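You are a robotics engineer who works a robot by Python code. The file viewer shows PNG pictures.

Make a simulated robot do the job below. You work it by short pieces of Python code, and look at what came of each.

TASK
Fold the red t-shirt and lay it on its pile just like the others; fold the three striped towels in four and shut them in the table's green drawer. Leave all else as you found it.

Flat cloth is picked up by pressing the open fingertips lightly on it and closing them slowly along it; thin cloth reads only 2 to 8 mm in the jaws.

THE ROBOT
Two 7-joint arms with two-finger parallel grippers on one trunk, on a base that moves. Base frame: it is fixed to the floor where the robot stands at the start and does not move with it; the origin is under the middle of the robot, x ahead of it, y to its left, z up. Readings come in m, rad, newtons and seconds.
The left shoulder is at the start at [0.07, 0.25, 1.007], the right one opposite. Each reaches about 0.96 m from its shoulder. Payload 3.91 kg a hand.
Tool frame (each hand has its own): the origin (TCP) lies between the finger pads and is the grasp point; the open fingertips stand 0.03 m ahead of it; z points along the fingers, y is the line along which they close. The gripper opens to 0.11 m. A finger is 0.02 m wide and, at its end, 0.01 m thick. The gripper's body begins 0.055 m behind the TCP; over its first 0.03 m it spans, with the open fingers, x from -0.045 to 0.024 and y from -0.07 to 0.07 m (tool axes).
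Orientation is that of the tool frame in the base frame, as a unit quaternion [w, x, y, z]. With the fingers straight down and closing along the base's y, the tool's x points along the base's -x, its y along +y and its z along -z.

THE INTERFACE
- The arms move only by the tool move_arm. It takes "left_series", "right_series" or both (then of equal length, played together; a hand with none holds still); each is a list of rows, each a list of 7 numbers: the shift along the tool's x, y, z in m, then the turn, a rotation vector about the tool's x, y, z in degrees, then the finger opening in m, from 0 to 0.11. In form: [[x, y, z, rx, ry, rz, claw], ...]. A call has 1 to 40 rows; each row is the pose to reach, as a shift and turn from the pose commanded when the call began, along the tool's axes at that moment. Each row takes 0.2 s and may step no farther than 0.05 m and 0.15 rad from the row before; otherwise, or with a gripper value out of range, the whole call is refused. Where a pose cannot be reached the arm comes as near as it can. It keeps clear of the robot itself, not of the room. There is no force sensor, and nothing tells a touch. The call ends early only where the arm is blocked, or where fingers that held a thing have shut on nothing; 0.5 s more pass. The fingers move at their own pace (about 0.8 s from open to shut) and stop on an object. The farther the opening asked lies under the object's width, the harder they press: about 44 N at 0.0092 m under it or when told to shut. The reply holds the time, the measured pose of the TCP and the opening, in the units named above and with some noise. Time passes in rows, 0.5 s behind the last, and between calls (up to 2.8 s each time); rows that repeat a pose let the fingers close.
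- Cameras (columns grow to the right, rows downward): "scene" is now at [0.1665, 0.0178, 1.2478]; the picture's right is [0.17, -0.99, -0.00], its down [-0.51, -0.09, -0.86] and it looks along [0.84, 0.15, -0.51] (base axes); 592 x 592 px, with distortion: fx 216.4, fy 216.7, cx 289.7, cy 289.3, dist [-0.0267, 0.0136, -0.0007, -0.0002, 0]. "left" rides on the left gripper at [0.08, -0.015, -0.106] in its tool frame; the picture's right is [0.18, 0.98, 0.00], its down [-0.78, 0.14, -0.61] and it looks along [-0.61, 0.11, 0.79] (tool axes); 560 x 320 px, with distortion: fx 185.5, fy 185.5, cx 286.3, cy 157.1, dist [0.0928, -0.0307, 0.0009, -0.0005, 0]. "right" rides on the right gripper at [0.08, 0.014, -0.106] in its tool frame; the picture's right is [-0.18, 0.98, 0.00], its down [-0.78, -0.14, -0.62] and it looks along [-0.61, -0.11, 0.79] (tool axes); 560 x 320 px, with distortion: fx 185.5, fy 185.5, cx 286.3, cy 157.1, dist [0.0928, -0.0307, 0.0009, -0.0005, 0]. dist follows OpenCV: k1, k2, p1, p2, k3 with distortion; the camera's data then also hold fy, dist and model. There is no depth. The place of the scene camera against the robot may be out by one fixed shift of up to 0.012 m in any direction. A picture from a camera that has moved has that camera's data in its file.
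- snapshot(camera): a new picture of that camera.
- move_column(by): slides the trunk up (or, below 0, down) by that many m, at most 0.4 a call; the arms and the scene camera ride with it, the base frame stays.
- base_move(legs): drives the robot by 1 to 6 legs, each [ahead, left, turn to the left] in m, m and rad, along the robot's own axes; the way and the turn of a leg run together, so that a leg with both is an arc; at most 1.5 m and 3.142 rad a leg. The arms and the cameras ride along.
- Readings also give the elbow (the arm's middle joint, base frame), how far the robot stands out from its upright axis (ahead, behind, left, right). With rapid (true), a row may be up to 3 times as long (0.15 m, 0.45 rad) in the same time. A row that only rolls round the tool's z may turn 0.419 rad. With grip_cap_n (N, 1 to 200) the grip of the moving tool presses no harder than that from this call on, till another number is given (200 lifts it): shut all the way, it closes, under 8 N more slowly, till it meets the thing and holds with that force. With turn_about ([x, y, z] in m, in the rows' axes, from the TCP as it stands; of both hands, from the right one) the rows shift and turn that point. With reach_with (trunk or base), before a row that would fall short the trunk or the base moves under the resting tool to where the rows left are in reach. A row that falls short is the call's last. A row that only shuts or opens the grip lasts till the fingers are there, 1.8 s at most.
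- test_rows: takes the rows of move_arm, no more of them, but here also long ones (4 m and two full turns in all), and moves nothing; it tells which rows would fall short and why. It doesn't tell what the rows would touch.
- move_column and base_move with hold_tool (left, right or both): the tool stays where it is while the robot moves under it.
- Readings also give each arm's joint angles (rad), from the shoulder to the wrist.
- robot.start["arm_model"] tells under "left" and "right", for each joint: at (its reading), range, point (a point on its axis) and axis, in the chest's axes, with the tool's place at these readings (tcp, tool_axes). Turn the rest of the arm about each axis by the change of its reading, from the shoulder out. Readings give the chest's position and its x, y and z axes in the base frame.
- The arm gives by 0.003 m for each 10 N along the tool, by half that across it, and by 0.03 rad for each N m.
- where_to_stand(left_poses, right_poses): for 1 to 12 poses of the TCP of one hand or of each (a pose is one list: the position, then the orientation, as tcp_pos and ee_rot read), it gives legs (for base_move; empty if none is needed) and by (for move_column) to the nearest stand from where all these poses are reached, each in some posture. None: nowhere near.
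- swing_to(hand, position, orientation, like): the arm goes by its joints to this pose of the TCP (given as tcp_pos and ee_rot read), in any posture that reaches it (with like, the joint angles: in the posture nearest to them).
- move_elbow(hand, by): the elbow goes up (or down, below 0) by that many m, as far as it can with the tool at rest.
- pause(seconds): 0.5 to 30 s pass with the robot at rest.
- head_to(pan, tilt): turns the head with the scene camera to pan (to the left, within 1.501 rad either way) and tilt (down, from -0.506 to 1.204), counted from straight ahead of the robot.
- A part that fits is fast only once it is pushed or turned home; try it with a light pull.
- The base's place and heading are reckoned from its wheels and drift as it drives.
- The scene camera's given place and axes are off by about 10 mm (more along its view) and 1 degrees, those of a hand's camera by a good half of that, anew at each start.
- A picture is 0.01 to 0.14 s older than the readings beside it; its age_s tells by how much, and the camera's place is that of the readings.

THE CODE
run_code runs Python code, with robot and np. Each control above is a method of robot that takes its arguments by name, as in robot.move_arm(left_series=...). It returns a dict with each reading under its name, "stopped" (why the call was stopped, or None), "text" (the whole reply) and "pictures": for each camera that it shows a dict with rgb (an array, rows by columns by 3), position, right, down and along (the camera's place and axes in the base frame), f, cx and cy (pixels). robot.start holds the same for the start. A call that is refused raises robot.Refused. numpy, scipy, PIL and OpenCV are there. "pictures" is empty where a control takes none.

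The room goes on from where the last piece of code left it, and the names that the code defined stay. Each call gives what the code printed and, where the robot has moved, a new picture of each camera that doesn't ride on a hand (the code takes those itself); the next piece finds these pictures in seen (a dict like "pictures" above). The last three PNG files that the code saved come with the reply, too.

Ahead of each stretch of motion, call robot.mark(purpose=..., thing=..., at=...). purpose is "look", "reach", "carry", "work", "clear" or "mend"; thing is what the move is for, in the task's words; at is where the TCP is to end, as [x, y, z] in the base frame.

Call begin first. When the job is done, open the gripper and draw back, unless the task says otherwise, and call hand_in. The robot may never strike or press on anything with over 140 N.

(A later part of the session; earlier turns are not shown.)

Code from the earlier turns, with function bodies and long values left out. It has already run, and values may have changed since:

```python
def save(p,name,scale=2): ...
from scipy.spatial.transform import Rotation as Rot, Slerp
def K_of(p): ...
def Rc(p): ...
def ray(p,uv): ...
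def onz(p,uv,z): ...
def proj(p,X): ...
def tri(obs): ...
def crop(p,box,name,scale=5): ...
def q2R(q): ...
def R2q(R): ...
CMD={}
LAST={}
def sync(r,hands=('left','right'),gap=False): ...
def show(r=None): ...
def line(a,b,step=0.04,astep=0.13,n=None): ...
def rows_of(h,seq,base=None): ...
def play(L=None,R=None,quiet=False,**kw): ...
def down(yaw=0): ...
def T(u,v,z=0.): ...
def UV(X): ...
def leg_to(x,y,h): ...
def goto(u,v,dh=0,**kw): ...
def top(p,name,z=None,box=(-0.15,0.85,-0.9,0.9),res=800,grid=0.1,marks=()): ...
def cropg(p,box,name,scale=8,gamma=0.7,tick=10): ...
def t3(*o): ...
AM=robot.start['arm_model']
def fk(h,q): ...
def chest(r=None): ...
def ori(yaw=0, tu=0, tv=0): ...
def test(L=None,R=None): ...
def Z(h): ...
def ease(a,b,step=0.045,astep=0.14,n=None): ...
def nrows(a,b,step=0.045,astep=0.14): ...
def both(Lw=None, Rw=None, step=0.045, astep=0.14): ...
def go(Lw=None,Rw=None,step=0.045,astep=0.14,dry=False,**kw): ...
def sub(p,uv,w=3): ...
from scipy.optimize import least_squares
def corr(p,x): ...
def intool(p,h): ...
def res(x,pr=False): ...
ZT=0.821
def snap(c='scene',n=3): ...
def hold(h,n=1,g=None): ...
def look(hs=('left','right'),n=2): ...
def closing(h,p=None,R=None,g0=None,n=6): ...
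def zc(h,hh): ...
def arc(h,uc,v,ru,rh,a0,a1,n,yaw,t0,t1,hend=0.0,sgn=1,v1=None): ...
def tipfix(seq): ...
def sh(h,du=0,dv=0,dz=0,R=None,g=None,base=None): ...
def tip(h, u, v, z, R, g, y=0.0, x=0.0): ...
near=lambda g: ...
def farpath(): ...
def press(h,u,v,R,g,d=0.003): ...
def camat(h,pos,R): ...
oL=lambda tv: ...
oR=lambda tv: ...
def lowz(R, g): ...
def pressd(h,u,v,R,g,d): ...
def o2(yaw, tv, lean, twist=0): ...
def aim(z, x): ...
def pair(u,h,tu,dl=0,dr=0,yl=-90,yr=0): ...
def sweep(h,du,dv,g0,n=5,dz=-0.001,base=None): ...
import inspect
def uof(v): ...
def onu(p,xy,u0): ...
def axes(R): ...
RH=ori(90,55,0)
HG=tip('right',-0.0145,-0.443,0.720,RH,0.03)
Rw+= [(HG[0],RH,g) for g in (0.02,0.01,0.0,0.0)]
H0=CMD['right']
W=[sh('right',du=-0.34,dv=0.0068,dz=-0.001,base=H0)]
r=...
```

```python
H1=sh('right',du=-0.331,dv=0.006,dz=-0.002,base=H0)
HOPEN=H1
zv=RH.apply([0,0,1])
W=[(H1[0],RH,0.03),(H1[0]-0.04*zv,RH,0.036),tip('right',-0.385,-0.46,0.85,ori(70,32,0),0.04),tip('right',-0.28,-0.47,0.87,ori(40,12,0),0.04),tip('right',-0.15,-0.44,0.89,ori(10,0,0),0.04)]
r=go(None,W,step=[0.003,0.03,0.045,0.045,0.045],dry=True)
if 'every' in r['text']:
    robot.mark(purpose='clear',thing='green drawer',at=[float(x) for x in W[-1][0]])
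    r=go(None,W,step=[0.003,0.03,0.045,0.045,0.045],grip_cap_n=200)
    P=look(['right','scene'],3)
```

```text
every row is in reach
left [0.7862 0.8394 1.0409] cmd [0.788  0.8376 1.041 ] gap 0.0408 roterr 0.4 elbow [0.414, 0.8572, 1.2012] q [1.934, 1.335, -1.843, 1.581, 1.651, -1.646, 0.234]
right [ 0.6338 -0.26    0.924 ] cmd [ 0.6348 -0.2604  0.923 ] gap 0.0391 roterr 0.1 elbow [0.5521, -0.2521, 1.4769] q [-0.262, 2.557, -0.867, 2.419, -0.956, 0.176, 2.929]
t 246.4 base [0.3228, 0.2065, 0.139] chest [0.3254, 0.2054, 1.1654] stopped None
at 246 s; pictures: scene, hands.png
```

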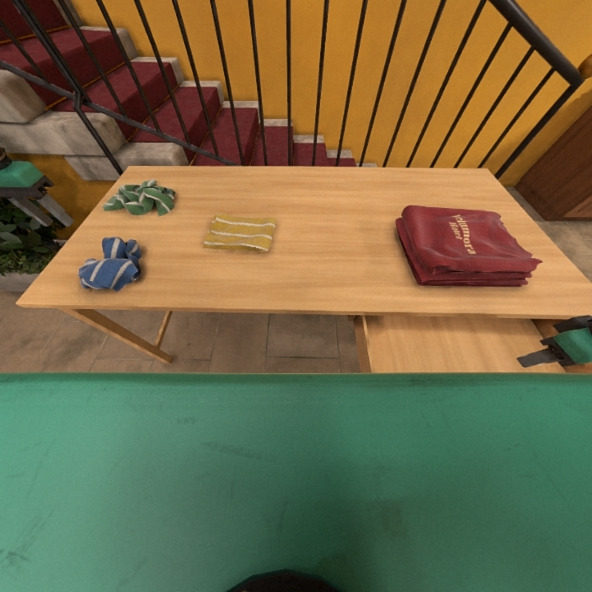

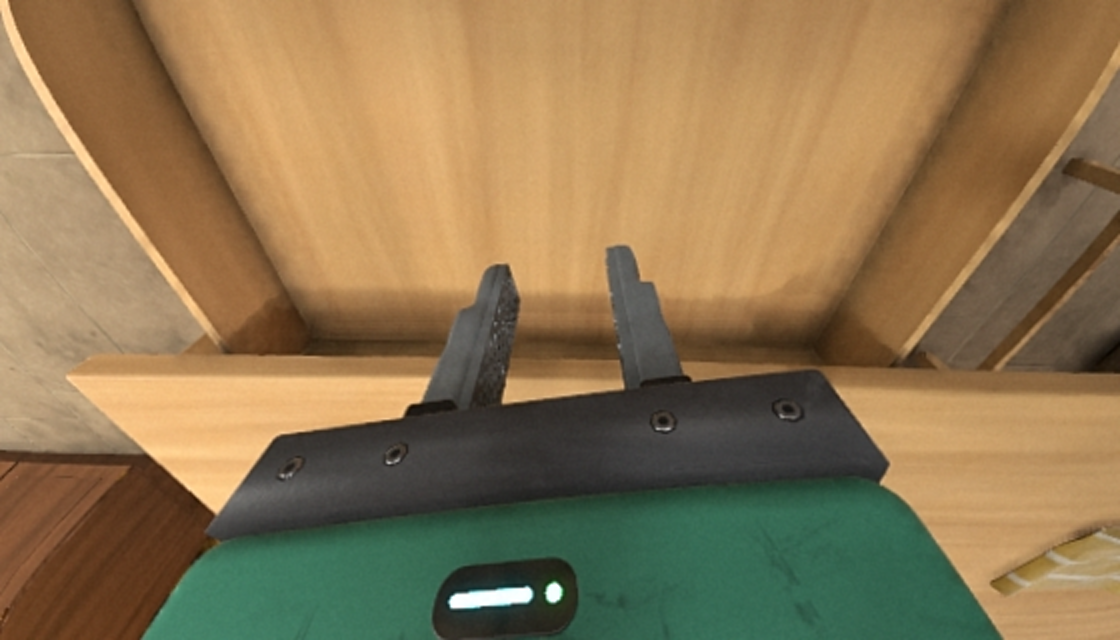

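```python
Rr_=P['right']; S=P['scene']; DR=Rr_
for z in (0.68,0.69,0.70,0.71):
    print(z,'R',[UV(onz(Rr_,xy,z).ravel())[:2].round(3).tolist() for xy in [(68,0),(155,168),(504,0),(408,170),(280,171)]],'S',[UV(onz(S,xy,z).ravel())[:2].round(3).tolist() for xy in [(531,319.5),(566,372)]])
for z in (0.76,0.77,0.78,0.79):
    print(z,'R',[UV(onz(Rr_,xy,z).ravel())[:2].round(3).tolist() for xy in [(22,45),(112,175),(540,55),(447,181)]],'S',[UV(onz(S,xy,z).ravel())[:2].round(3).tolist() for xy in [(364,317),(372,372)]])
print([UV(onz(Rr_,xy,ZT).ravel())[:2].round(3).tolist() for xy in [(34,188),(200,188),(500,194)]])
cropg(S,(340,300,592,380),'c.png',5,0.8)
```

```text
0.68 R [[-0.239, -0.729], [0.065, -0.743], [-0.239, -0.131], [0.076, -0.136], [0.078, -0.448]] S [[0.043, -0.757], [-0.126, -0.754]]
0.69 R [[-0.239, -0.721], [0.056, -0.734], [-0.238, -0.14], [0.067, -0.145], [0.069, -0.448]] S [[0.039, -0.745], [-0.128, -0.742]]
0.7 R [[-0.239, -0.712], [0.047, -0.725], [-0.238, -0.148], [0.058, -0.154], [0.06, -0.447]] S [[0.034, -0.733], [-0.13, -0.729]]
0.71 R [[-0.239, -0.704], [0.039, -0.717], [-0.238, -0.157], [0.049, -0.162], [0.051, -0.447]] S [[0.029, -0.721], [-0.132, -0.717]]
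0.76 R [[-0.198, -0.744], [0.011, -0.753], [-0.185, -0.12], [0.033, -0.122]] S [[0.015, -0.156], [-0.145, -0.149]]
0.77 R [[-0.199, -0.733], [0.002, -0.741], [-0.187, -0.132], [0.023, -0.134]] S [[0.01, -0.152], [-0.147, -0.145]]
0.78 R [[-0.201, -0.721], [-0.007, -0.729], [-0.189, -0.144], [0.013, -0.146]] S [[0.005, -0.148], [-0.149, -0.142]]
0.79 R [[-0.202, -0.709], [-0.016, -0.717], [-0.19, -0.155], [0.003, -0.157]] S [[0.001, -0.145], [-0.151, -0.138]]
[[-0.021, -0.804], [-0.015, -0.568], [-0.0, -0.101]]
at 246 s; pictures: c.png
```

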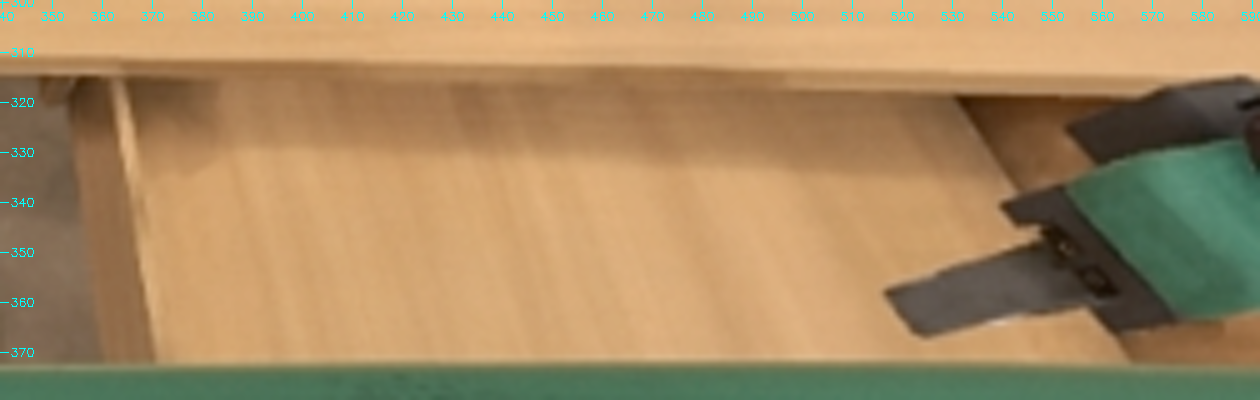

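```python
RY=ori(-7,0,5)
W0=[tip('right',0.02,-0.25,ZT+0.14,ori(3,5,5),0.05),tip('right',0.24,0.07,ZT+0.11,RY,0.05),tip('right',0.30,0.14,ZT+0.05,RY,0.05)]
r=go(None,W0,dry=True)
def longtest(h,W):
    L=W if h=='left' else None; R=W if h=='right' else None
    return test(L,R)
for vs in (-0.63,-0.47,-0.30):
    W=W0+[tip('right',0.28,0.08,ZT+0.26,ori(-10,10,0),0.0),tip('right',0.12,-0.22,ZT+0.33,ori(-45,0,0),0.0),tip('right',-0.05,vs,ZT+0.30,ori(-90,0,0),0),tip('right',-0.05,vs,0.91,ori(-90,0,0),0),tip('right',-0.11,vs,0.79,ori(-90,0,0),0),tip('right',-0.225,vs,0.715,ori(-90,0,0),0)]
    print(vs); r=longtest('right',W)
print(LAST['trunk travel left (down, up)'])
```

```text
right hand would fall short: row 1, 2, 3, 4, 5, 6, 7, 8, 9, 10, 11, 12, 13, 14, 15, 16, 17, 18 (row 1: joint 2, 7 at its end (1 is at the shoulder); short by 0.013 m and 0.017 rad; another posture of the arm reaches the last pose; with reach_with the robot looks for a place from which the rows are in reach)
-0.63
right hand would fall short: row 1, 2, 3, 4, 5, 6, 7, 8 (row 1: joint 2, 7 at its end (1 is at the shoulder); short by 0.23 m and 0.157 rad; another posture of the arm reaches the last pose; with reach_with the robot looks for a place from which the rows are in reach)
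-0.47
right hand would fall short: row 1, 2, 3, 4, 5, 6, 7, 8 (row 1: joint 2, 7 at its end (1 is at the shoulder); short by 0.23 m and 0.157 rad; another posture of the arm reaches the last pose; with reach_with the robot looks for a place from which the rows are in reach)
-0.3
right hand would fall short: row 1, 2, 3, 4, 5, 6, 7, 8, 9 (row 1: joint 2, 7 at its end (1 is at the shoulder); short by 0.23 m and 0.157 rad; the last pose is in reach with the trunk moved by 0.05 m; with reach_with the robot looks for a place from which the rows are in reach)
[-0.601, 0.339]
at 246 s; pictures: scene
```

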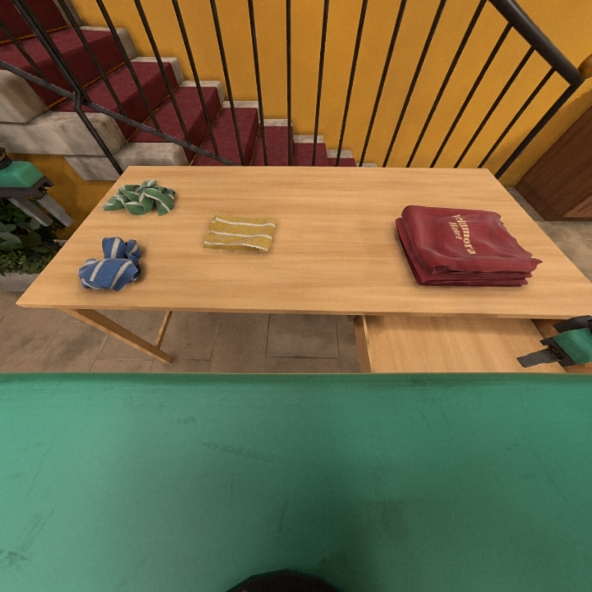

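```python
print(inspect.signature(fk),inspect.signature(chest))
def FK(h,q,cp=None,ca=None):
    M=AM[h]; at=np.array(M['at']); pts=np.array(M['point'],float); ax=np.array(M['axis'],float)
    cp=np.array(LAST['chest position']) if cp is None else cp
    ca=np.array(LAST['chest axes']).reshape(3,3) if ca is None else ca
    Rm=np.eye(3); t=np.zeros(3); J=[]
    for i in range(7):
        Ri=Rot.from_rotvec(ax[i]*(q[i]-at[i])).as_matrix()
        J.append(Rm@pts[i]+t)
        t=Rm@(pts[i]-Ri@pts[i])+t; Rm=Rm@Ri
    p=Rm@np.array(M['tcp'])+t; A=Rm@np.array(M['tool_axes']).T
    C=ca.T
    return cp+C@p, Rot.from_matrix(C@A), [cp+C@j for j in J]
q0=np.array(LAST['right_joint angles'])
p,R,J=FK('right',q0); print(p,LAST['right_tcp_pos'],(R.inv()*CMD['right'][1]).magnitude(),np.round(J,3),LAST['right_elbow'])
def IK(h,pose,like,w=0.02,cp=None):
    rg=np.array(AM[h]['range'])
    def f(q):
        p,R,_=FK(h,q,cp)
        return np.r_[(p-pose[0])*10,(R.inv()*pose[1]).as_rotvec()*2,w*(q-like)]
    s_=least_squares(f,np.clip(like,rg[:,0]+0.03,rg[:,1]-0.03),bounds=(rg[:,0]+0.02,rg[:,1]-0.02))
    return s_.x,np.linalg.norm(s_.fun[:6])
QN=np.array([1.468, 1.396, -1.306, 2.091, 1.576, -1.655, 0.7])
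tg=tip('right',0.22,0.05,ZT+0.15,RY,0.05)
for like in (QN,q0,np.array([1.3,1.0,-1.5,1.5,-1.4,1.4,-2.5]),np.array([1.3,1.0,-1.5,1.5,-1.4,1.4,2.9])):
    q1,e=IK('right',tg,like); print(q1.round(2),round(e,4))
    if e<0.02:
        for a in np.linspace(0,1,9):
            p,R,J=FK('right',q0+(q1-q0)*a); print('   ',UV(p+0.03*R.apply([0,0,1])).round(2),axes(R)[2],UV(J[3]).round(2))
```

```text
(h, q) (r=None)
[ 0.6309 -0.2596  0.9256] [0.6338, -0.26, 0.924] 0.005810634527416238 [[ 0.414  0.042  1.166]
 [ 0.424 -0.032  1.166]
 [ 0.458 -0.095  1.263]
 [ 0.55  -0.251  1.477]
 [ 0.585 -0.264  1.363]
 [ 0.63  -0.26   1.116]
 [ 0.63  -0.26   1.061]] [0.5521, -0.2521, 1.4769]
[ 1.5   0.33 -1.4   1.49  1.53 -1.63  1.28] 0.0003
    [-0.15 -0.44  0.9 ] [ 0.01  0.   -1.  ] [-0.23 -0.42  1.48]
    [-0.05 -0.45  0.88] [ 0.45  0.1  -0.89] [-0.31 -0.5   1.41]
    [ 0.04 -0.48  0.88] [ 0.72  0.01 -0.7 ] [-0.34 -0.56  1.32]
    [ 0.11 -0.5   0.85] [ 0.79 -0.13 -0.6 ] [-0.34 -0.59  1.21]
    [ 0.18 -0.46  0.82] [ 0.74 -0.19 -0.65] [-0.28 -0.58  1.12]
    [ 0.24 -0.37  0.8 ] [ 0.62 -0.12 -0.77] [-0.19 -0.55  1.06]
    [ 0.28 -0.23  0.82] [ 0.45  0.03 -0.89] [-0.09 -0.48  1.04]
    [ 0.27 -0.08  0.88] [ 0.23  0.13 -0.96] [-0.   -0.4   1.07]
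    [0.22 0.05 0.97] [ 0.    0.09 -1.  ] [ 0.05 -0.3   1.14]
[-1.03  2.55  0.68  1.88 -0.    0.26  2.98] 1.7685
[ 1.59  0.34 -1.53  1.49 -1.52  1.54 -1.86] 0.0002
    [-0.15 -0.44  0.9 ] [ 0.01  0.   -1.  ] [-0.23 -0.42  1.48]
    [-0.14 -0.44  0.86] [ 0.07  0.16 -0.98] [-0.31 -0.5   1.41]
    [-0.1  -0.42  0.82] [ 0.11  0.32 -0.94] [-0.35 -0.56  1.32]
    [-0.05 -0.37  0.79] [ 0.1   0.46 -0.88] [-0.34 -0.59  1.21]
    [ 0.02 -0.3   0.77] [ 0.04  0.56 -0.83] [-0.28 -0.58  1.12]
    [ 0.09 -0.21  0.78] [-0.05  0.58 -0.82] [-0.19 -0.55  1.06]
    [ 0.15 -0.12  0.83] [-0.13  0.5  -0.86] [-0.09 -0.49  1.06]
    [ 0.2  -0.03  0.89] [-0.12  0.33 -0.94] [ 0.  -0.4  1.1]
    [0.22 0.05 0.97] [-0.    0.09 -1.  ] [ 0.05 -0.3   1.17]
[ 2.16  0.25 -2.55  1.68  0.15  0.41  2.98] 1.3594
at 246 s; pictures: none, as the robot has not moved
```

```python
def clear(p,R):
    pts=[(0,0.03,0.03),(0,-0.03,0.03)]+[(x,y,-0.055) for x in(-0.045,0.024) for y in(-0.07,0.07)]+[(0.1,0,-0.1)]
    m=9
    for a in pts:
        u,v,z=UV(p+R.apply(a))
        def dbox(lo,hi): 
            X=np.array([u,v,z]); d=np.maximum(np.array(lo)-X,X-np.array(hi)); return np.linalg.norm(np.maximum(d,0))+min(d.max(),0)
        m=min(m,dbox((-0.01,-0.85,0.69),(0.75,0.9,ZT)),dbox((0.08,-0.68,ZT),(0.39,-0.29,ZT+0.08)),dbox((-0.37,-0.78,0.69),(0,-0.1,0.795)))
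    return m
out=[]
for u in (0.0,0.1,0.2):
  for v in (-0.35,-0.2,-0.05):
    for z in (1.0,1.06,1.12):
      for tu in (0,20):
        tg=tip('right',u,v,z,ori(-7,tu,5),0.05)
        q1,e=IK('right',tg,QN)
        if e>0.02: continue
        ps=[FK('right',q0+(q1-q0)*a) for a in np.linspace(0,1,13)]
        cl=min(clear(p,R) for p,R,_ in ps)
        a=ps[0][0]; d=ps[-1][0]-a; d/=np.linalg.norm(d)
        dev=max(np.linalg.norm(np.cross(p-a,d)) for p,_,_ in ps); sink=a[2]-min(p[2] for p,_,_ in ps)
        out.append((round(cl,3),u,v,z,tu,round(dev,2),round(sink,3),q1.round(2).tolist()))
for o in sorted(out,reverse=True)[:25]: print(o)
```

```text
(np.float64(0.101), 0.0, -0.35, 1.12, 20, np.float64(0.16), np.float64(0.0), [1.66, 1.62, -1.11, 2.3, 1.78, -1.66, 0.84])
(np.float64(0.101), 0.0, -0.35, 1.06, 20, np.float64(0.14), np.float64(0.0), [1.58, 1.7, -1.23, 2.37, 1.67, -1.49, 0.82])
(np.float64(0.098), 0.0, -0.35, 1.12, 0, np.float64(0.2), np.float64(0.0), [1.67, 1.44, -1.15, 2.11, 1.94, -1.94, 0.89])
(np.float64(0.097), 0.0, -0.35, 1.0, 20, np.float64(0.13), np.float64(0.0), [1.49, 1.74, -1.35, 2.4, 1.53, -1.33, 0.82])
(np.float64(0.091), 0.0, -0.35, 1.06, 0, np.float64(0.18), np.float64(0.0), [1.57, 1.5, -1.22, 2.17, 1.84, -1.8, 0.85])
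(np.float64(0.09), 0.1, -0.35, 1.12, 20, np.float64(0.18), np.float64(0.0), [1.62, 1.4, -1.16, 2.06, 1.65, -1.65, 0.8])
(np.float64(0.09), 0.1, -0.35, 1.06, 20, np.float64(0.16), np.float64(0.0), [1.53, 1.45, -1.23, 2.12, 1.58, -1.5, 0.8])
(np.float64(0.087), 0.0, -0.2, 1.12, 20, np.float64(0.17), np.float64(0.0), [1.75, 1.21, -1.14, 2.44, 1.77, -1.71, 1.39])
(np.float64(0.083), 0.1, -0.35, 1.12, 0, np.float64(0.22), np.float64(0.0), [1.67, 1.23, -1.21, 1.84, 1.81, -1.94, 0.8])
(np.float64(0.075), 0.2, -0.35, 1.12, 20, np.float64(0.21), np.float64(0.0), [1.62, 1.19, -1.21, 1.78, 1.55, -1.63, 0.71])
(np.float64(0.072), 0.2, -0.35, 1.06, 20, np.float64(0.19), np.float64(0.0), [1.53, 1.23, -1.25, 1.83, 1.51, -1.51, 0.72])
(np.float64(0.07), 0.1, -0.2, 1.12, 20, np.float64(0.19), np.float64(0.0), [1.68, 1.08, -1.2, 2.18, 1.61, -1.69, 1.23])
(np.float64(0.067), 0.0, -0.2, 1.12, 0, np.float64(0.2), np.float64(0.0), [1.76, 1.11, -1.23, 2.23, 2.01, -1.83, 1.34])
(np.float64(0.06), 0.1, -0.35, 1.06, 0, np.float64(0.2), np.float64(0.0), [1.56, 1.28, -1.25, 1.9, 1.75, -1.81, 0.78])
(np.float64(0.059), 0.2, -0.35, 1.12, 0, np.float64(0.26), np.float64(0.0), [1.68, 1.03, -1.27, 1.51, 1.69, -1.93, 0.66])
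(np.float64(0.059), 0.1, -0.2, 1.06, 20, np.float64(0.16), np.float64(0.0), [1.56, 1.12, -1.24, 2.24, 1.49, -1.6, 1.24])
(np.float64(0.059), 0.1, -0.35, 1.0, 20, np.float64(0.14), np.float64(0.0), [1.44, 1.49, -1.31, 2.15, 1.48, -1.36, 0.81])
(np.float64(0.058), 0.0, -0.35, 1.0, 0, np.float64(0.16), np.float64(0.0), [1.47, 1.54, -1.3, 2.21, 1.74, -1.65, 0.82])
(np.float64(0.056), 0.2, -0.2, 1.12, 20, np.float64(0.22), np.float64(0.0), [1.66, 0.94, -1.24, 1.89, 1.51, -1.66, 1.06])
(np.float64(0.044), 0.0, -0.05, 1.12, 20, np.float64(0.21), np.float64(0.0), [1.84, 0.7, -1.26, 2.38, 1.71, -1.71, 1.83])
(np.float64(0.044), 0.0, -0.2, 1.06, 0, np.float64(0.18), np.float64(0.0), [1.63, 1.15, -1.26, 2.3, 1.88, -1.74, 1.32])
(np.float64(0.043), 0.1, -0.2, 1.12, 0, np.float64(0.22), np.float64(0.0), [1.71, 0.98, -1.26, 1.95, 1.86, -1.86, 1.18])
(np.float64(0.038), 0.2, -0.2, 1.06, 20, np.float64(0.2), np.float64(0.0), [1.55, 0.97, -1.27, 1.94, 1.43, -1.57, 1.08])
(np.float64(0.037), 0.2, -0.35, 1.0, 20, np.float64(0.17), np.float64(0.0), [1.43, 1.26, -1.29, 1.86, 1.45, -1.39, 0.73])
(np.float64(0.033), 0.2, -0.35, 1.06, 0, np.float64(0.24), np.float64(0.0), [1.58, 1.07, -1.29, 1.57, 1.66, -1.82, 0.66])
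at 246 s; pictures: none, as the robot has not moved
```

```python
tg=tip('right',0.05,-0.26,1.08,ori(-7,20,5),0.04)
q1,e=IK('right',tg,QN)
print(min(clear(*FK('right',q0+(q1-q0)*a)[:2]) for a in np.linspace(0,1,13)),q1)
def swing(h,tg,like):
    r=robot.swing_to(hand=h,position=[float(x) for x in tg[0]],orientation=[float(x) for x in R2q(tg[1])],like=[float(x) for x in like])
    g=CMD[h][2]; sync(r,hands=()) ; CMD[h]=(np.array(tg[0]),tg[1],g); show(); return r
print(R2q(CMD['right'][1]),LAST['right_ee_rot'])
```

```text
0.08775577343460314 [ 1.5962  1.3484 -1.1825  2.3314  1.6172 -1.6018  1.1173]
[np.float64(-6.938893903907228e-18), np.float64(-0.1497015976772058), np.float64(0.9887312231607193), np.float64(3.469446951953614e-18)] [0.001, -0.149, 0.989, 0.0]
at 246 s; pictures: none, as the robot has not moved
```

```python
robot.mark(purpose='reach',thing='yellow striped towel',at=[float(x) for x in T(0.30,0.14,ZT+0.03)])
r=swing('right',tg,q1)
W0=[tip('right',0.22,0.03,ZT+0.15,ori(-7,5,5),0.05),tip('right',0.30,0.138,ZT+0.05,RY,0.052)]
r=go(None,W0,dry=True)
if 'every' in r['text']:
    r=go(None,W0)
    P=look(['right','scene'],3)
    top(P['right'],'top.png',z=ZT+0.012,box=(0.2,0.42,0.0,0.36),res=3000,grid=0.02)
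```

```text
left [0.7863 0.8393 1.0411] cmd [0.788  0.8376 1.041 ] gap 0.0408 roterr 0.4 elbow [0.414, 0.8571, 1.1991] q [1.92, 1.337, -1.824, 1.583, 1.648, -1.651, 0.234]
right [ 0.8009 -0.0606  1.1103] cmd [ 0.8007 -0.0605  1.1111] gap 0.0391 roterr 0.2 elbow [0.5831, -0.4021, 1.171] q [1.536, 1.344, -1.107, 2.34, 1.62, -1.625, 1.126]
t 251.1 base [0.3228, 0.2065, 0.139] chest [0.3257, 0.2053, 1.1654] stopped None
every row is in reach
left [0.7862 0.8398 1.0407] cmd [0.788  0.8376 1.041 ] gap 0.0408 roterr 0.4 elbow [0.4119, 0.857, 1.1989] q [1.923, 1.339, -1.822, 1.59, 1.646, -1.653, 0.239]
right [1.0093 0.3673 0.904 ] cmd [1.0089 0.367  0.9039] gap 0.0521 roterr 0.2 elbow [0.8139, 0.0319, 1.095] q [1.384, 0.016, -1.417, 0.972, 1.384, -1.515, 1.072]
t 254.5 base [0.3228, 0.2065, 0.141] chest [0.3272, 0.2076, 1.1654] stopped None
at 255 s; pictures: scene, hands.png, top.png
```

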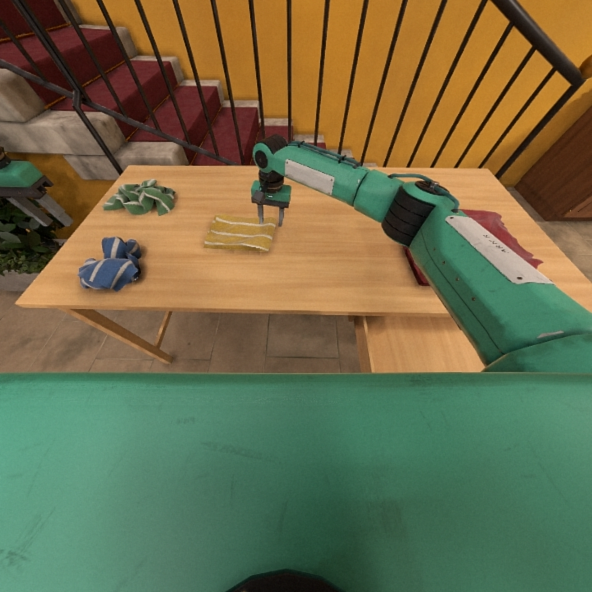

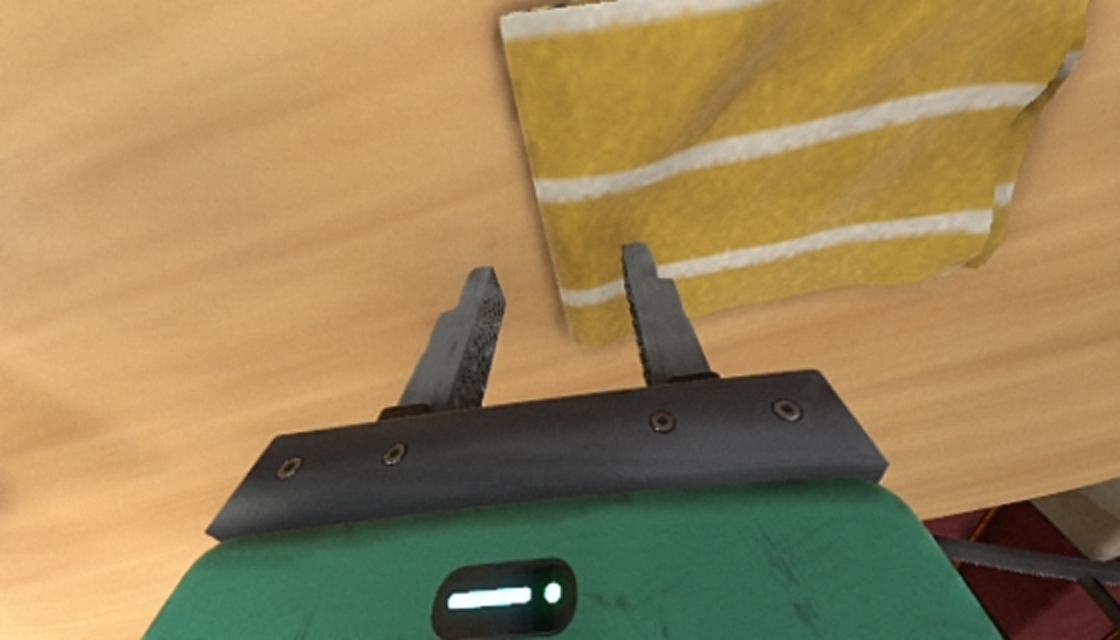

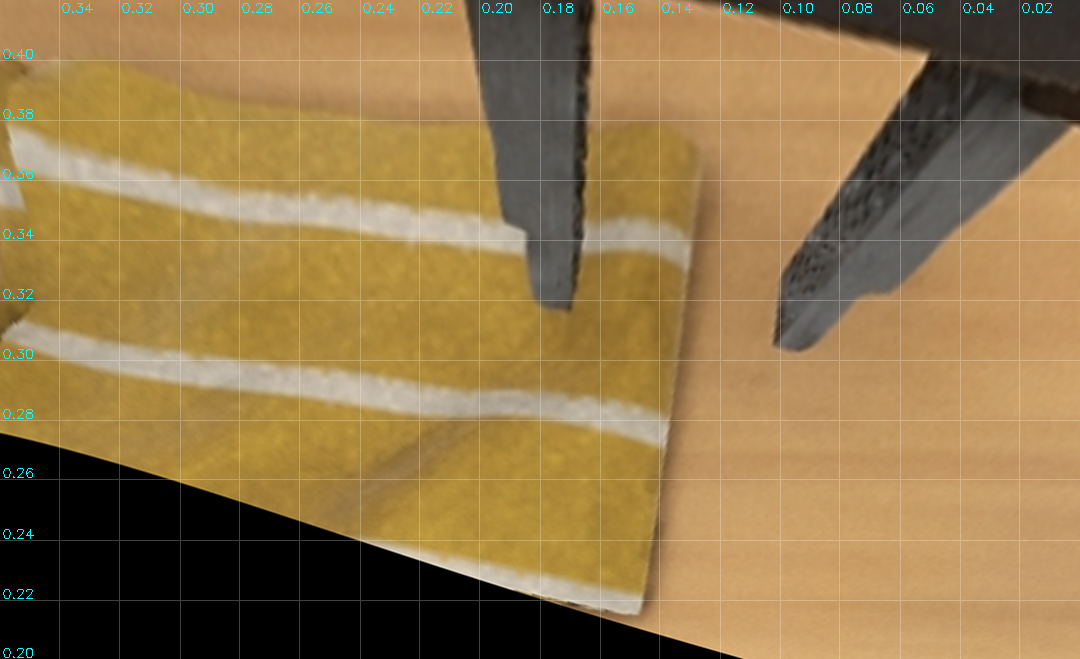

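```python
for vs in (-0.625,-0.46,-0.29):
    W=[tip('right',0.30,0.13,ZT+0.12,ori(-7,0,5),0.0),tip('right',0.26,0.12,ZT+0.25,ori(-10,10,0),0.0),tip('right',0.10,-0.18,ZT+0.30,ori(-45,5,0),0.0),tip('right',-0.05,vs,ZT+0.27,ori(-90,0,0),0),tip('right',-0.05,vs,0.91,ori(-90,0,0),0),tip('right',-0.11,vs,0.79,ori(-90,0,0),0),tip('right',-0.225,vs,0.715,ori(-90,0,0),0)]
    print(vs); r=test(None,W)
    q=np.array(LAST['right_joint angles'])
    for w in W:
        q,e=IK('right',w,q); print('   ',q.round(2),round(e,3),UV(FK('right',q)[2][3]).round(2))
```

```text
-0.625
every row is in reach
    [ 1.47  0.04 -1.37  1.    1.43 -1.6   1.08] 0.0 [ 0.07 -0.18  1.13]
    [ 1.65  0.11 -1.34  1.28  1.41 -1.75  1.33] 0.0 [ 0.07 -0.21  1.2 ]
    [ 1.69  0.92 -1.21  2.02  1.76 -1.9   1.93] 0.0 [-0.07 -0.49  1.21]
    [ 1.67  1.77 -1.26  1.69  1.61 -1.98  1.5 ] 0.0 [-0.39 -0.58  1.17]
    [ 1.54  1.85 -1.64  1.76  1.56 -1.47  1.49] 0.0 [-0.42 -0.58  1.17]
    [ 1.47  1.91 -1.92  1.79  1.51 -1.13  1.47] 0.0 [-0.44 -0.57  1.17]
    [ 1.44  2.05 -2.17  1.82  1.44 -0.87  1.37] 0.0 [-0.5  -0.55  1.18]
-0.46
every row is in reach
    [ 1.47  0.04 -1.37  1.    1.43 -1.6   1.08] 0.0 [ 0.07 -0.18  1.13]
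    [ 1.65  0.11 -1.34  1.28  1.41 -1.75  1.33] 0.0 [ 0.07 -0.21  1.2 ]
    [ 1.69  0.92 -1.21  2.02  1.76 -1.9   1.93] 0.0 [-0.07 -0.49  1.21]
    [ 1.69  1.72 -1.25  2.1   1.8  -1.96  2.  ] 0.0 [-0.37 -0.58  1.17]
    [ 1.49  1.8  -1.61  2.18  1.52 -1.46  1.96] 0.0 [-0.4  -0.58  1.17]
    [ 1.35  1.86 -1.89  2.21  1.29 -1.11  1.99] 0.0 [-0.42 -0.58  1.18]
    [ 1.28  1.99 -2.2   2.24  1.01 -0.82  2.02] 0.0 [-0.47 -0.56  1.2 ]
-0.29
right hand would fall short: row 7 (row 7: joint 4 at its end (1 is at the shoulder); short by 0.113 m and 0.0 rad; the last pose is in reach with the trunk moved by 0.05 m; with reach_with the robot looks for a place from which the rows are in reach)
    [ 1.47  0.04 -1.37  1.    1.43 -1.6   1.08] 0.0 [ 0.07 -0.18  1.13]
    [ 1.65  0.11 -1.34  1.28  1.41 -1.75  1.33] 0.0 [ 0.07 -0.21  1.2 ]
    [ 1.69  0.92 -1.21  2.02  1.76 -1.9   1.93] 0.0 [-0.07 -0.49  1.21]
    [ 1.71  1.41 -1.2   2.36  1.97 -1.9   2.59] 0.0 [-0.25 -0.58  1.19]
    [ 1.38  1.5  -1.5   2.45  1.47 -1.5   2.54] 0.0 [-0.28 -0.58  1.16]
    [ 1.12  1.52 -1.74  2.49  1.05 -1.23  2.64] 0.0 [-0.29 -0.58  1.15]
    [ 0.84  1.55 -1.98  2.49  0.55 -0.99  2.84] 0.114 [-0.31 -0.58  1.14]
at 255 s; pictures: scene
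```

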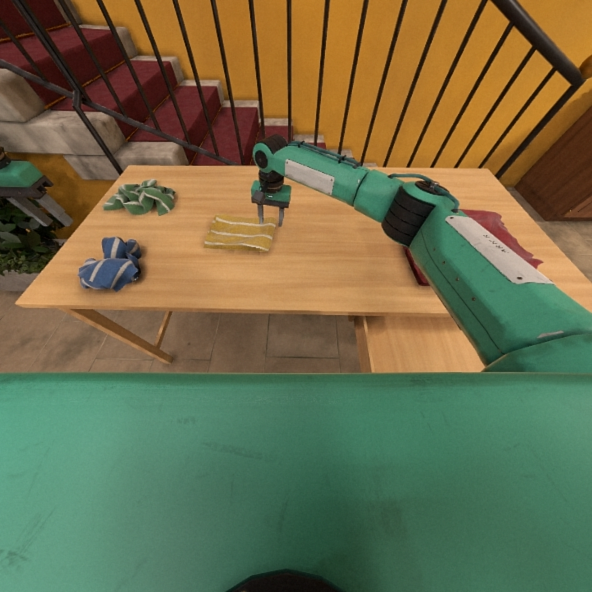

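```python
g0=0.052
PG=pressd('right',0.295,0.144,RY,g0,0.0015)
robot.mark(purpose='reach',thing='yellow striped towel',at=[float(x) for x in PG[0]])
_,Rw=both(None,[sh('right',dz=0.012,base=PG),PG],step=[0.025,0.006])
Rw+=sweep('right',0.003,0.0235,g0,n=7,dz=0.001,base=PG)
r=play(None,Rw)
if r['right_finger_gap']>0.003:
    W=[tip('right',0.299,0.175,ZT+0.05,RY,0.0),tip('right',0.298,0.18,ZT+0.14,ori(-7,3,3),0.0),tip('right',0.26,0.13,ZT+0.24,ori(-10,10,0),0.0)]
    robot.mark(purpose='carry',thing='yellow striped towel',at=[float(x) for x in T(-0.225,-0.625,0.745)])
    r=go(None,W,step=[0.02,0.035,0.04])
P=look(['right','left','scene'],3)
cropg(P['scene'],(180,110,360,290),'c.png',5,0.9)
```

```text
left [0.786  0.8397 1.0409] cmd [0.788  0.8376 1.041 ] gap 0.0408 roterr 0.4 elbow [0.413, 0.857, 1.1989] q [1.922, 1.337, -1.822, 1.588, 1.646, -1.653, 0.239]
right [1.003  0.3974 0.8577] cmd [1.0032 0.396  0.8556] gap 0.0029 roterr 0.2 elbow [0.8021, 0.067, 1.0759] q [1.335, -0.075, -1.456, 0.852, 1.356, -1.442, 1.042]
t 257.2 base [0.3228, 0.2065, 0.141] chest [0.3263, 0.2077, 1.1653] stopped None
at 257 s; pictures: scene, hands.png, c.png
```

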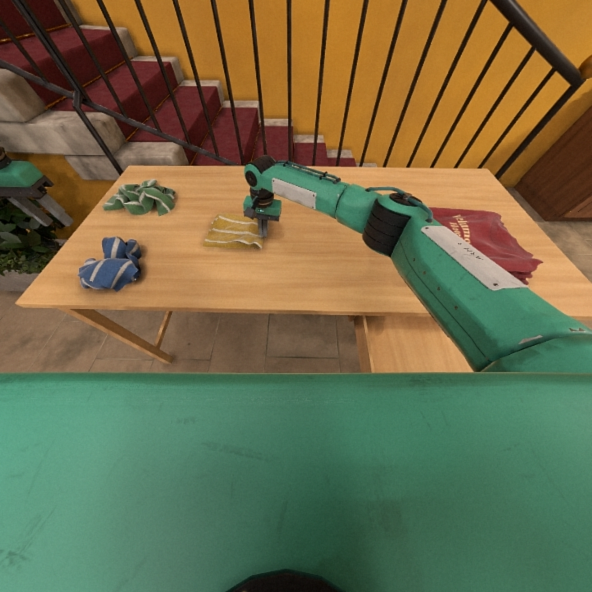

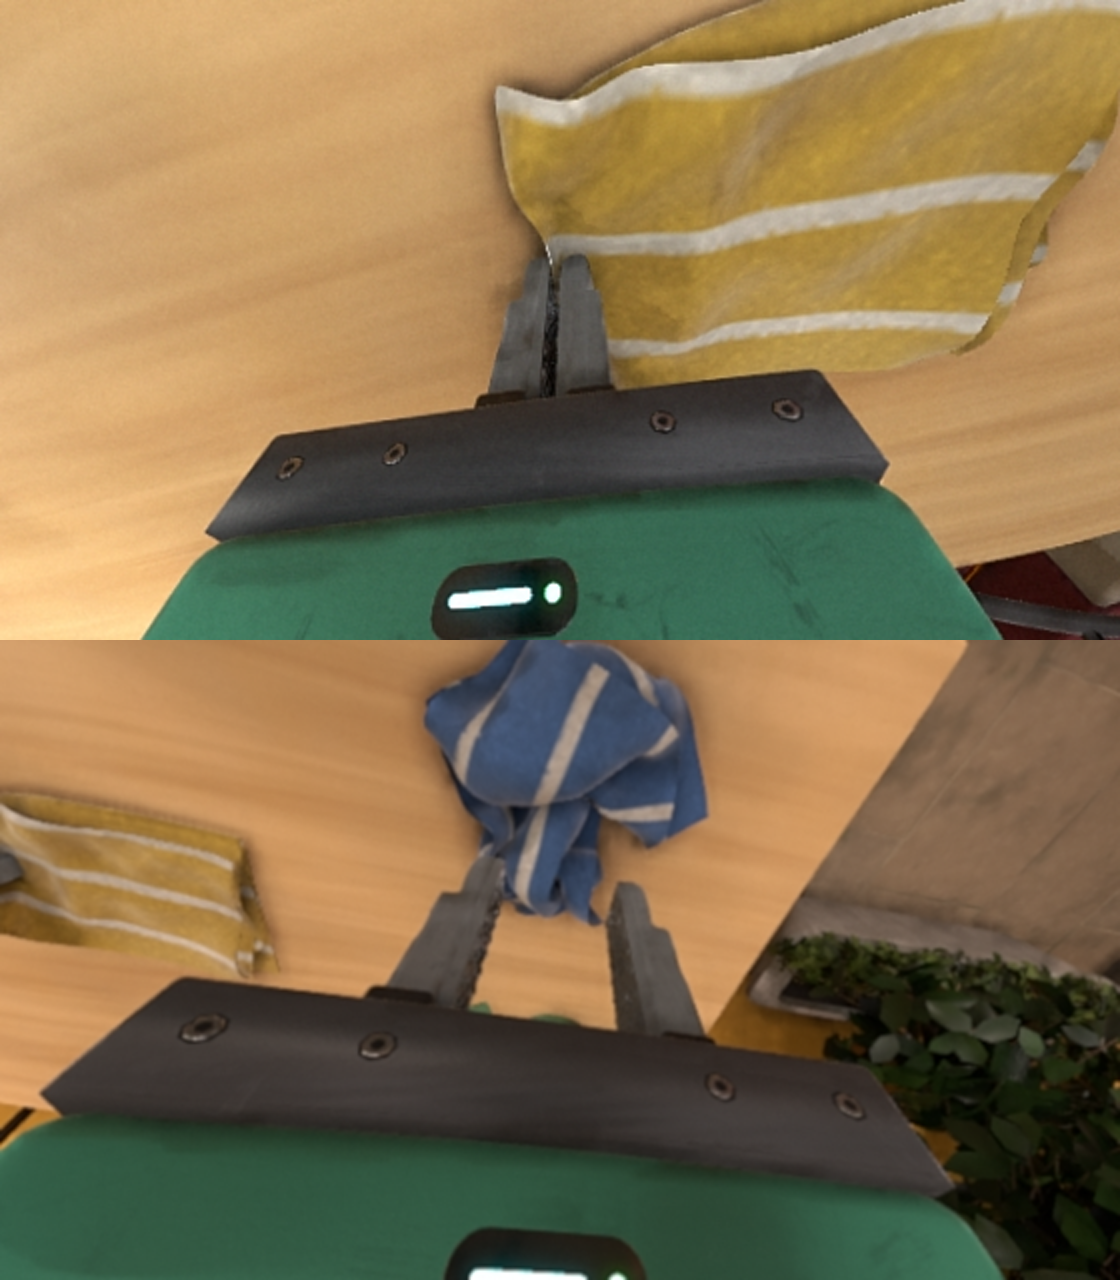

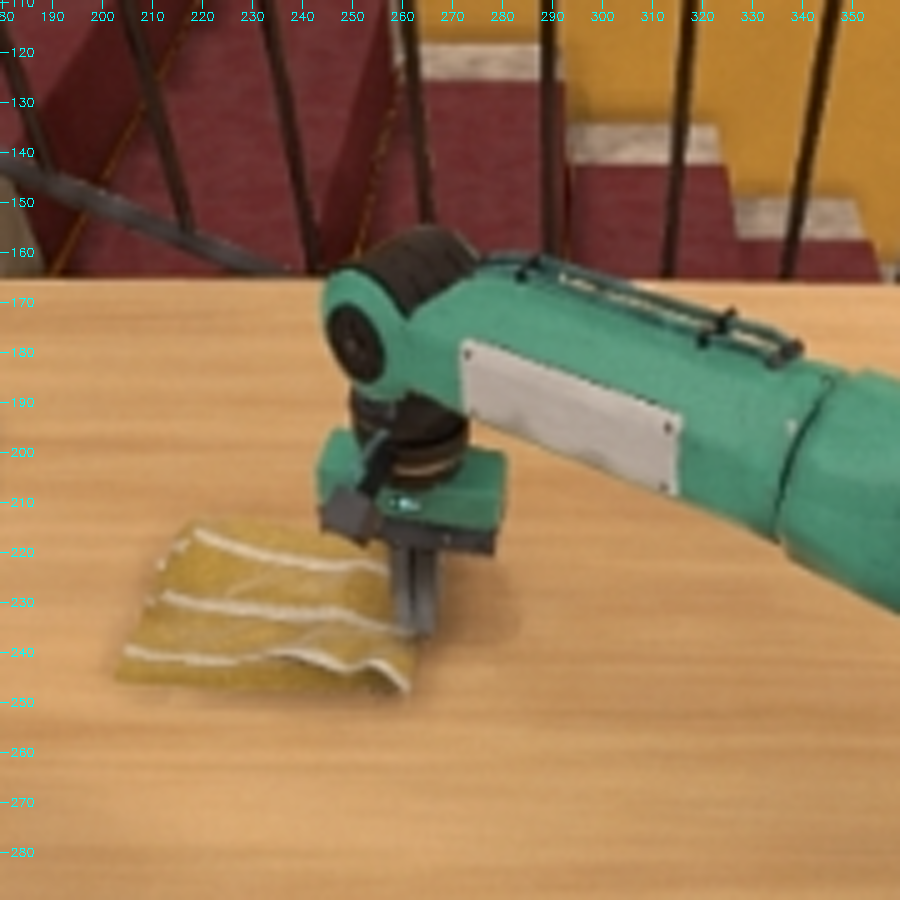

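```python
W=[tip('right',0.299,0.174,ZT+0.04,RY,0.0),tip('right',0.299,0.182,ZT+0.11,ori(-7,3,3),0.0)]
robot.mark(purpose='carry',thing='yellow striped towel',at=[float(x) for x in T(-0.225,-0.625,0.745)])
r=go(None,W,step=[0.02,0.03])
P=look(['right','left','scene'],3)
cropg(P['scene'],(180,140,320,270),'c.png',7,0.9)
```

```text
left [0.7863 0.8399 1.0407] cmd [0.788  0.8376 1.041 ] gap 0.0408 roterr 0.4 elbow [0.412, 0.8569, 1.1989] q [1.923, 1.339, -1.822, 1.59, 1.646, -1.655, 0.239]
right [1.0007 0.4116 0.9636] cmd [1.0007 0.4114 0.9639] gap 0.0026 roterr 0.2 elbow [0.8101, 0.073, 1.1341] q [1.485, -0.087, -1.424, 0.915, 1.389, -1.564, 1.117]
t 259.4 base [0.3228, 0.2065, 0.139] chest [0.327, 0.2079, 1.1648] stopped None
at 259 s; pictures: scene, hands.png, c.png
```

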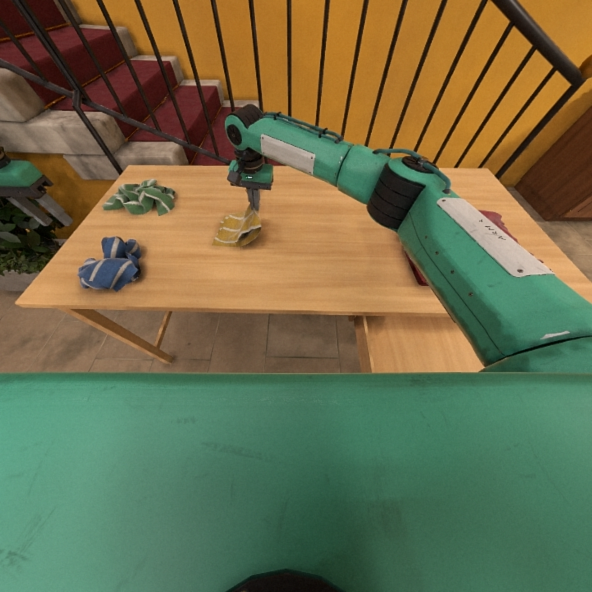

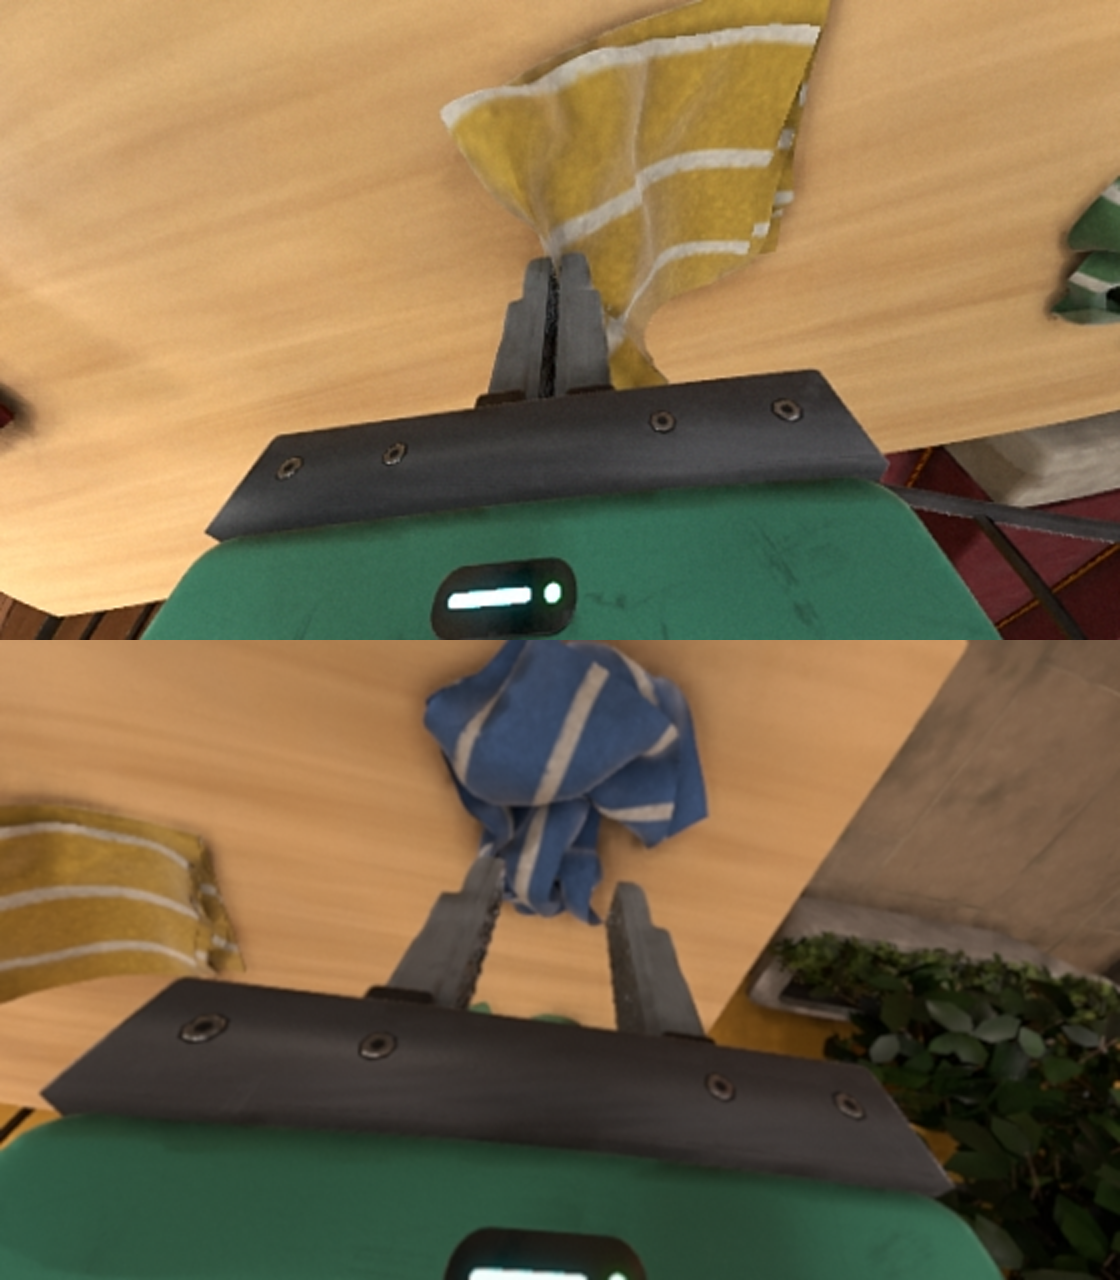

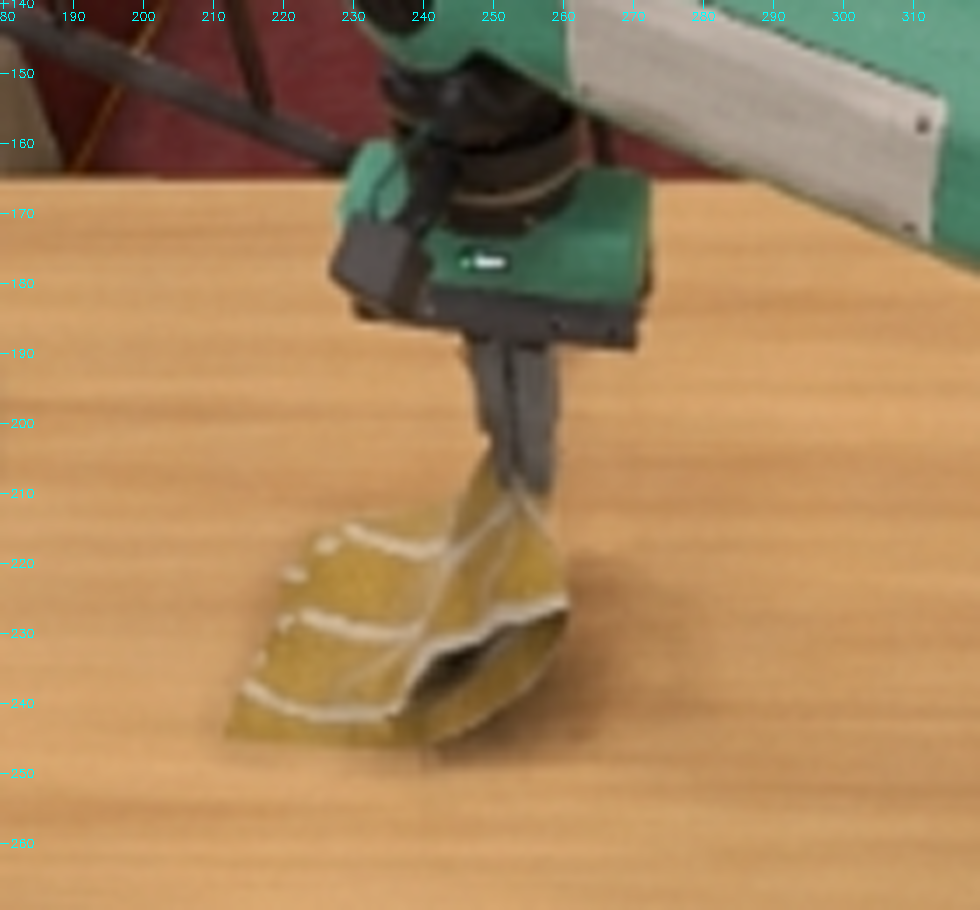

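```python
W=[tip('right',0.29,0.18,ZT+0.19,ori(-8,6,0),0.0),tip('right',0.25,0.11,ZT+0.26,ori(-15,10,0),0.0),tip('right',0.17,-0.06,ZT+0.29,ori(-33,8,0),0.0)]
r=go(None,W,step=[0.03,0.035,0.04])
P=look(['right','scene'],3)
q=proj(P['scene'],CMD['right'][0]).ravel()
cropg(P['scene'],(int(q[0])-70,int(q[1])-10,int(q[0])+70,int(q[1])+120),'c.png',7,0.9)
```

```text
left [0.7861 0.8398 1.0408] cmd [0.788  0.8376 1.041 ] gap 0.0408 roterr 0.3 elbow [0.413, 0.8569, 1.199] q [1.922, 1.339, -1.822, 1.585, 1.648, -1.651, 0.234]
right [0.9002 0.156  1.1436] cmd [0.9004 0.1563 1.1437] gap 0.0026 roterr 0.3 elbow [0.785, -0.1962, 1.236] q [1.765, 0.597, -1.374, 1.803, 1.665, -1.78, 1.801]
t 262.3 base [0.3227, 0.2064, 0.141] chest [0.3265, 0.2059, 1.1653] stopped None
at 264 s; pictures: scene, hands.png, c.png
```

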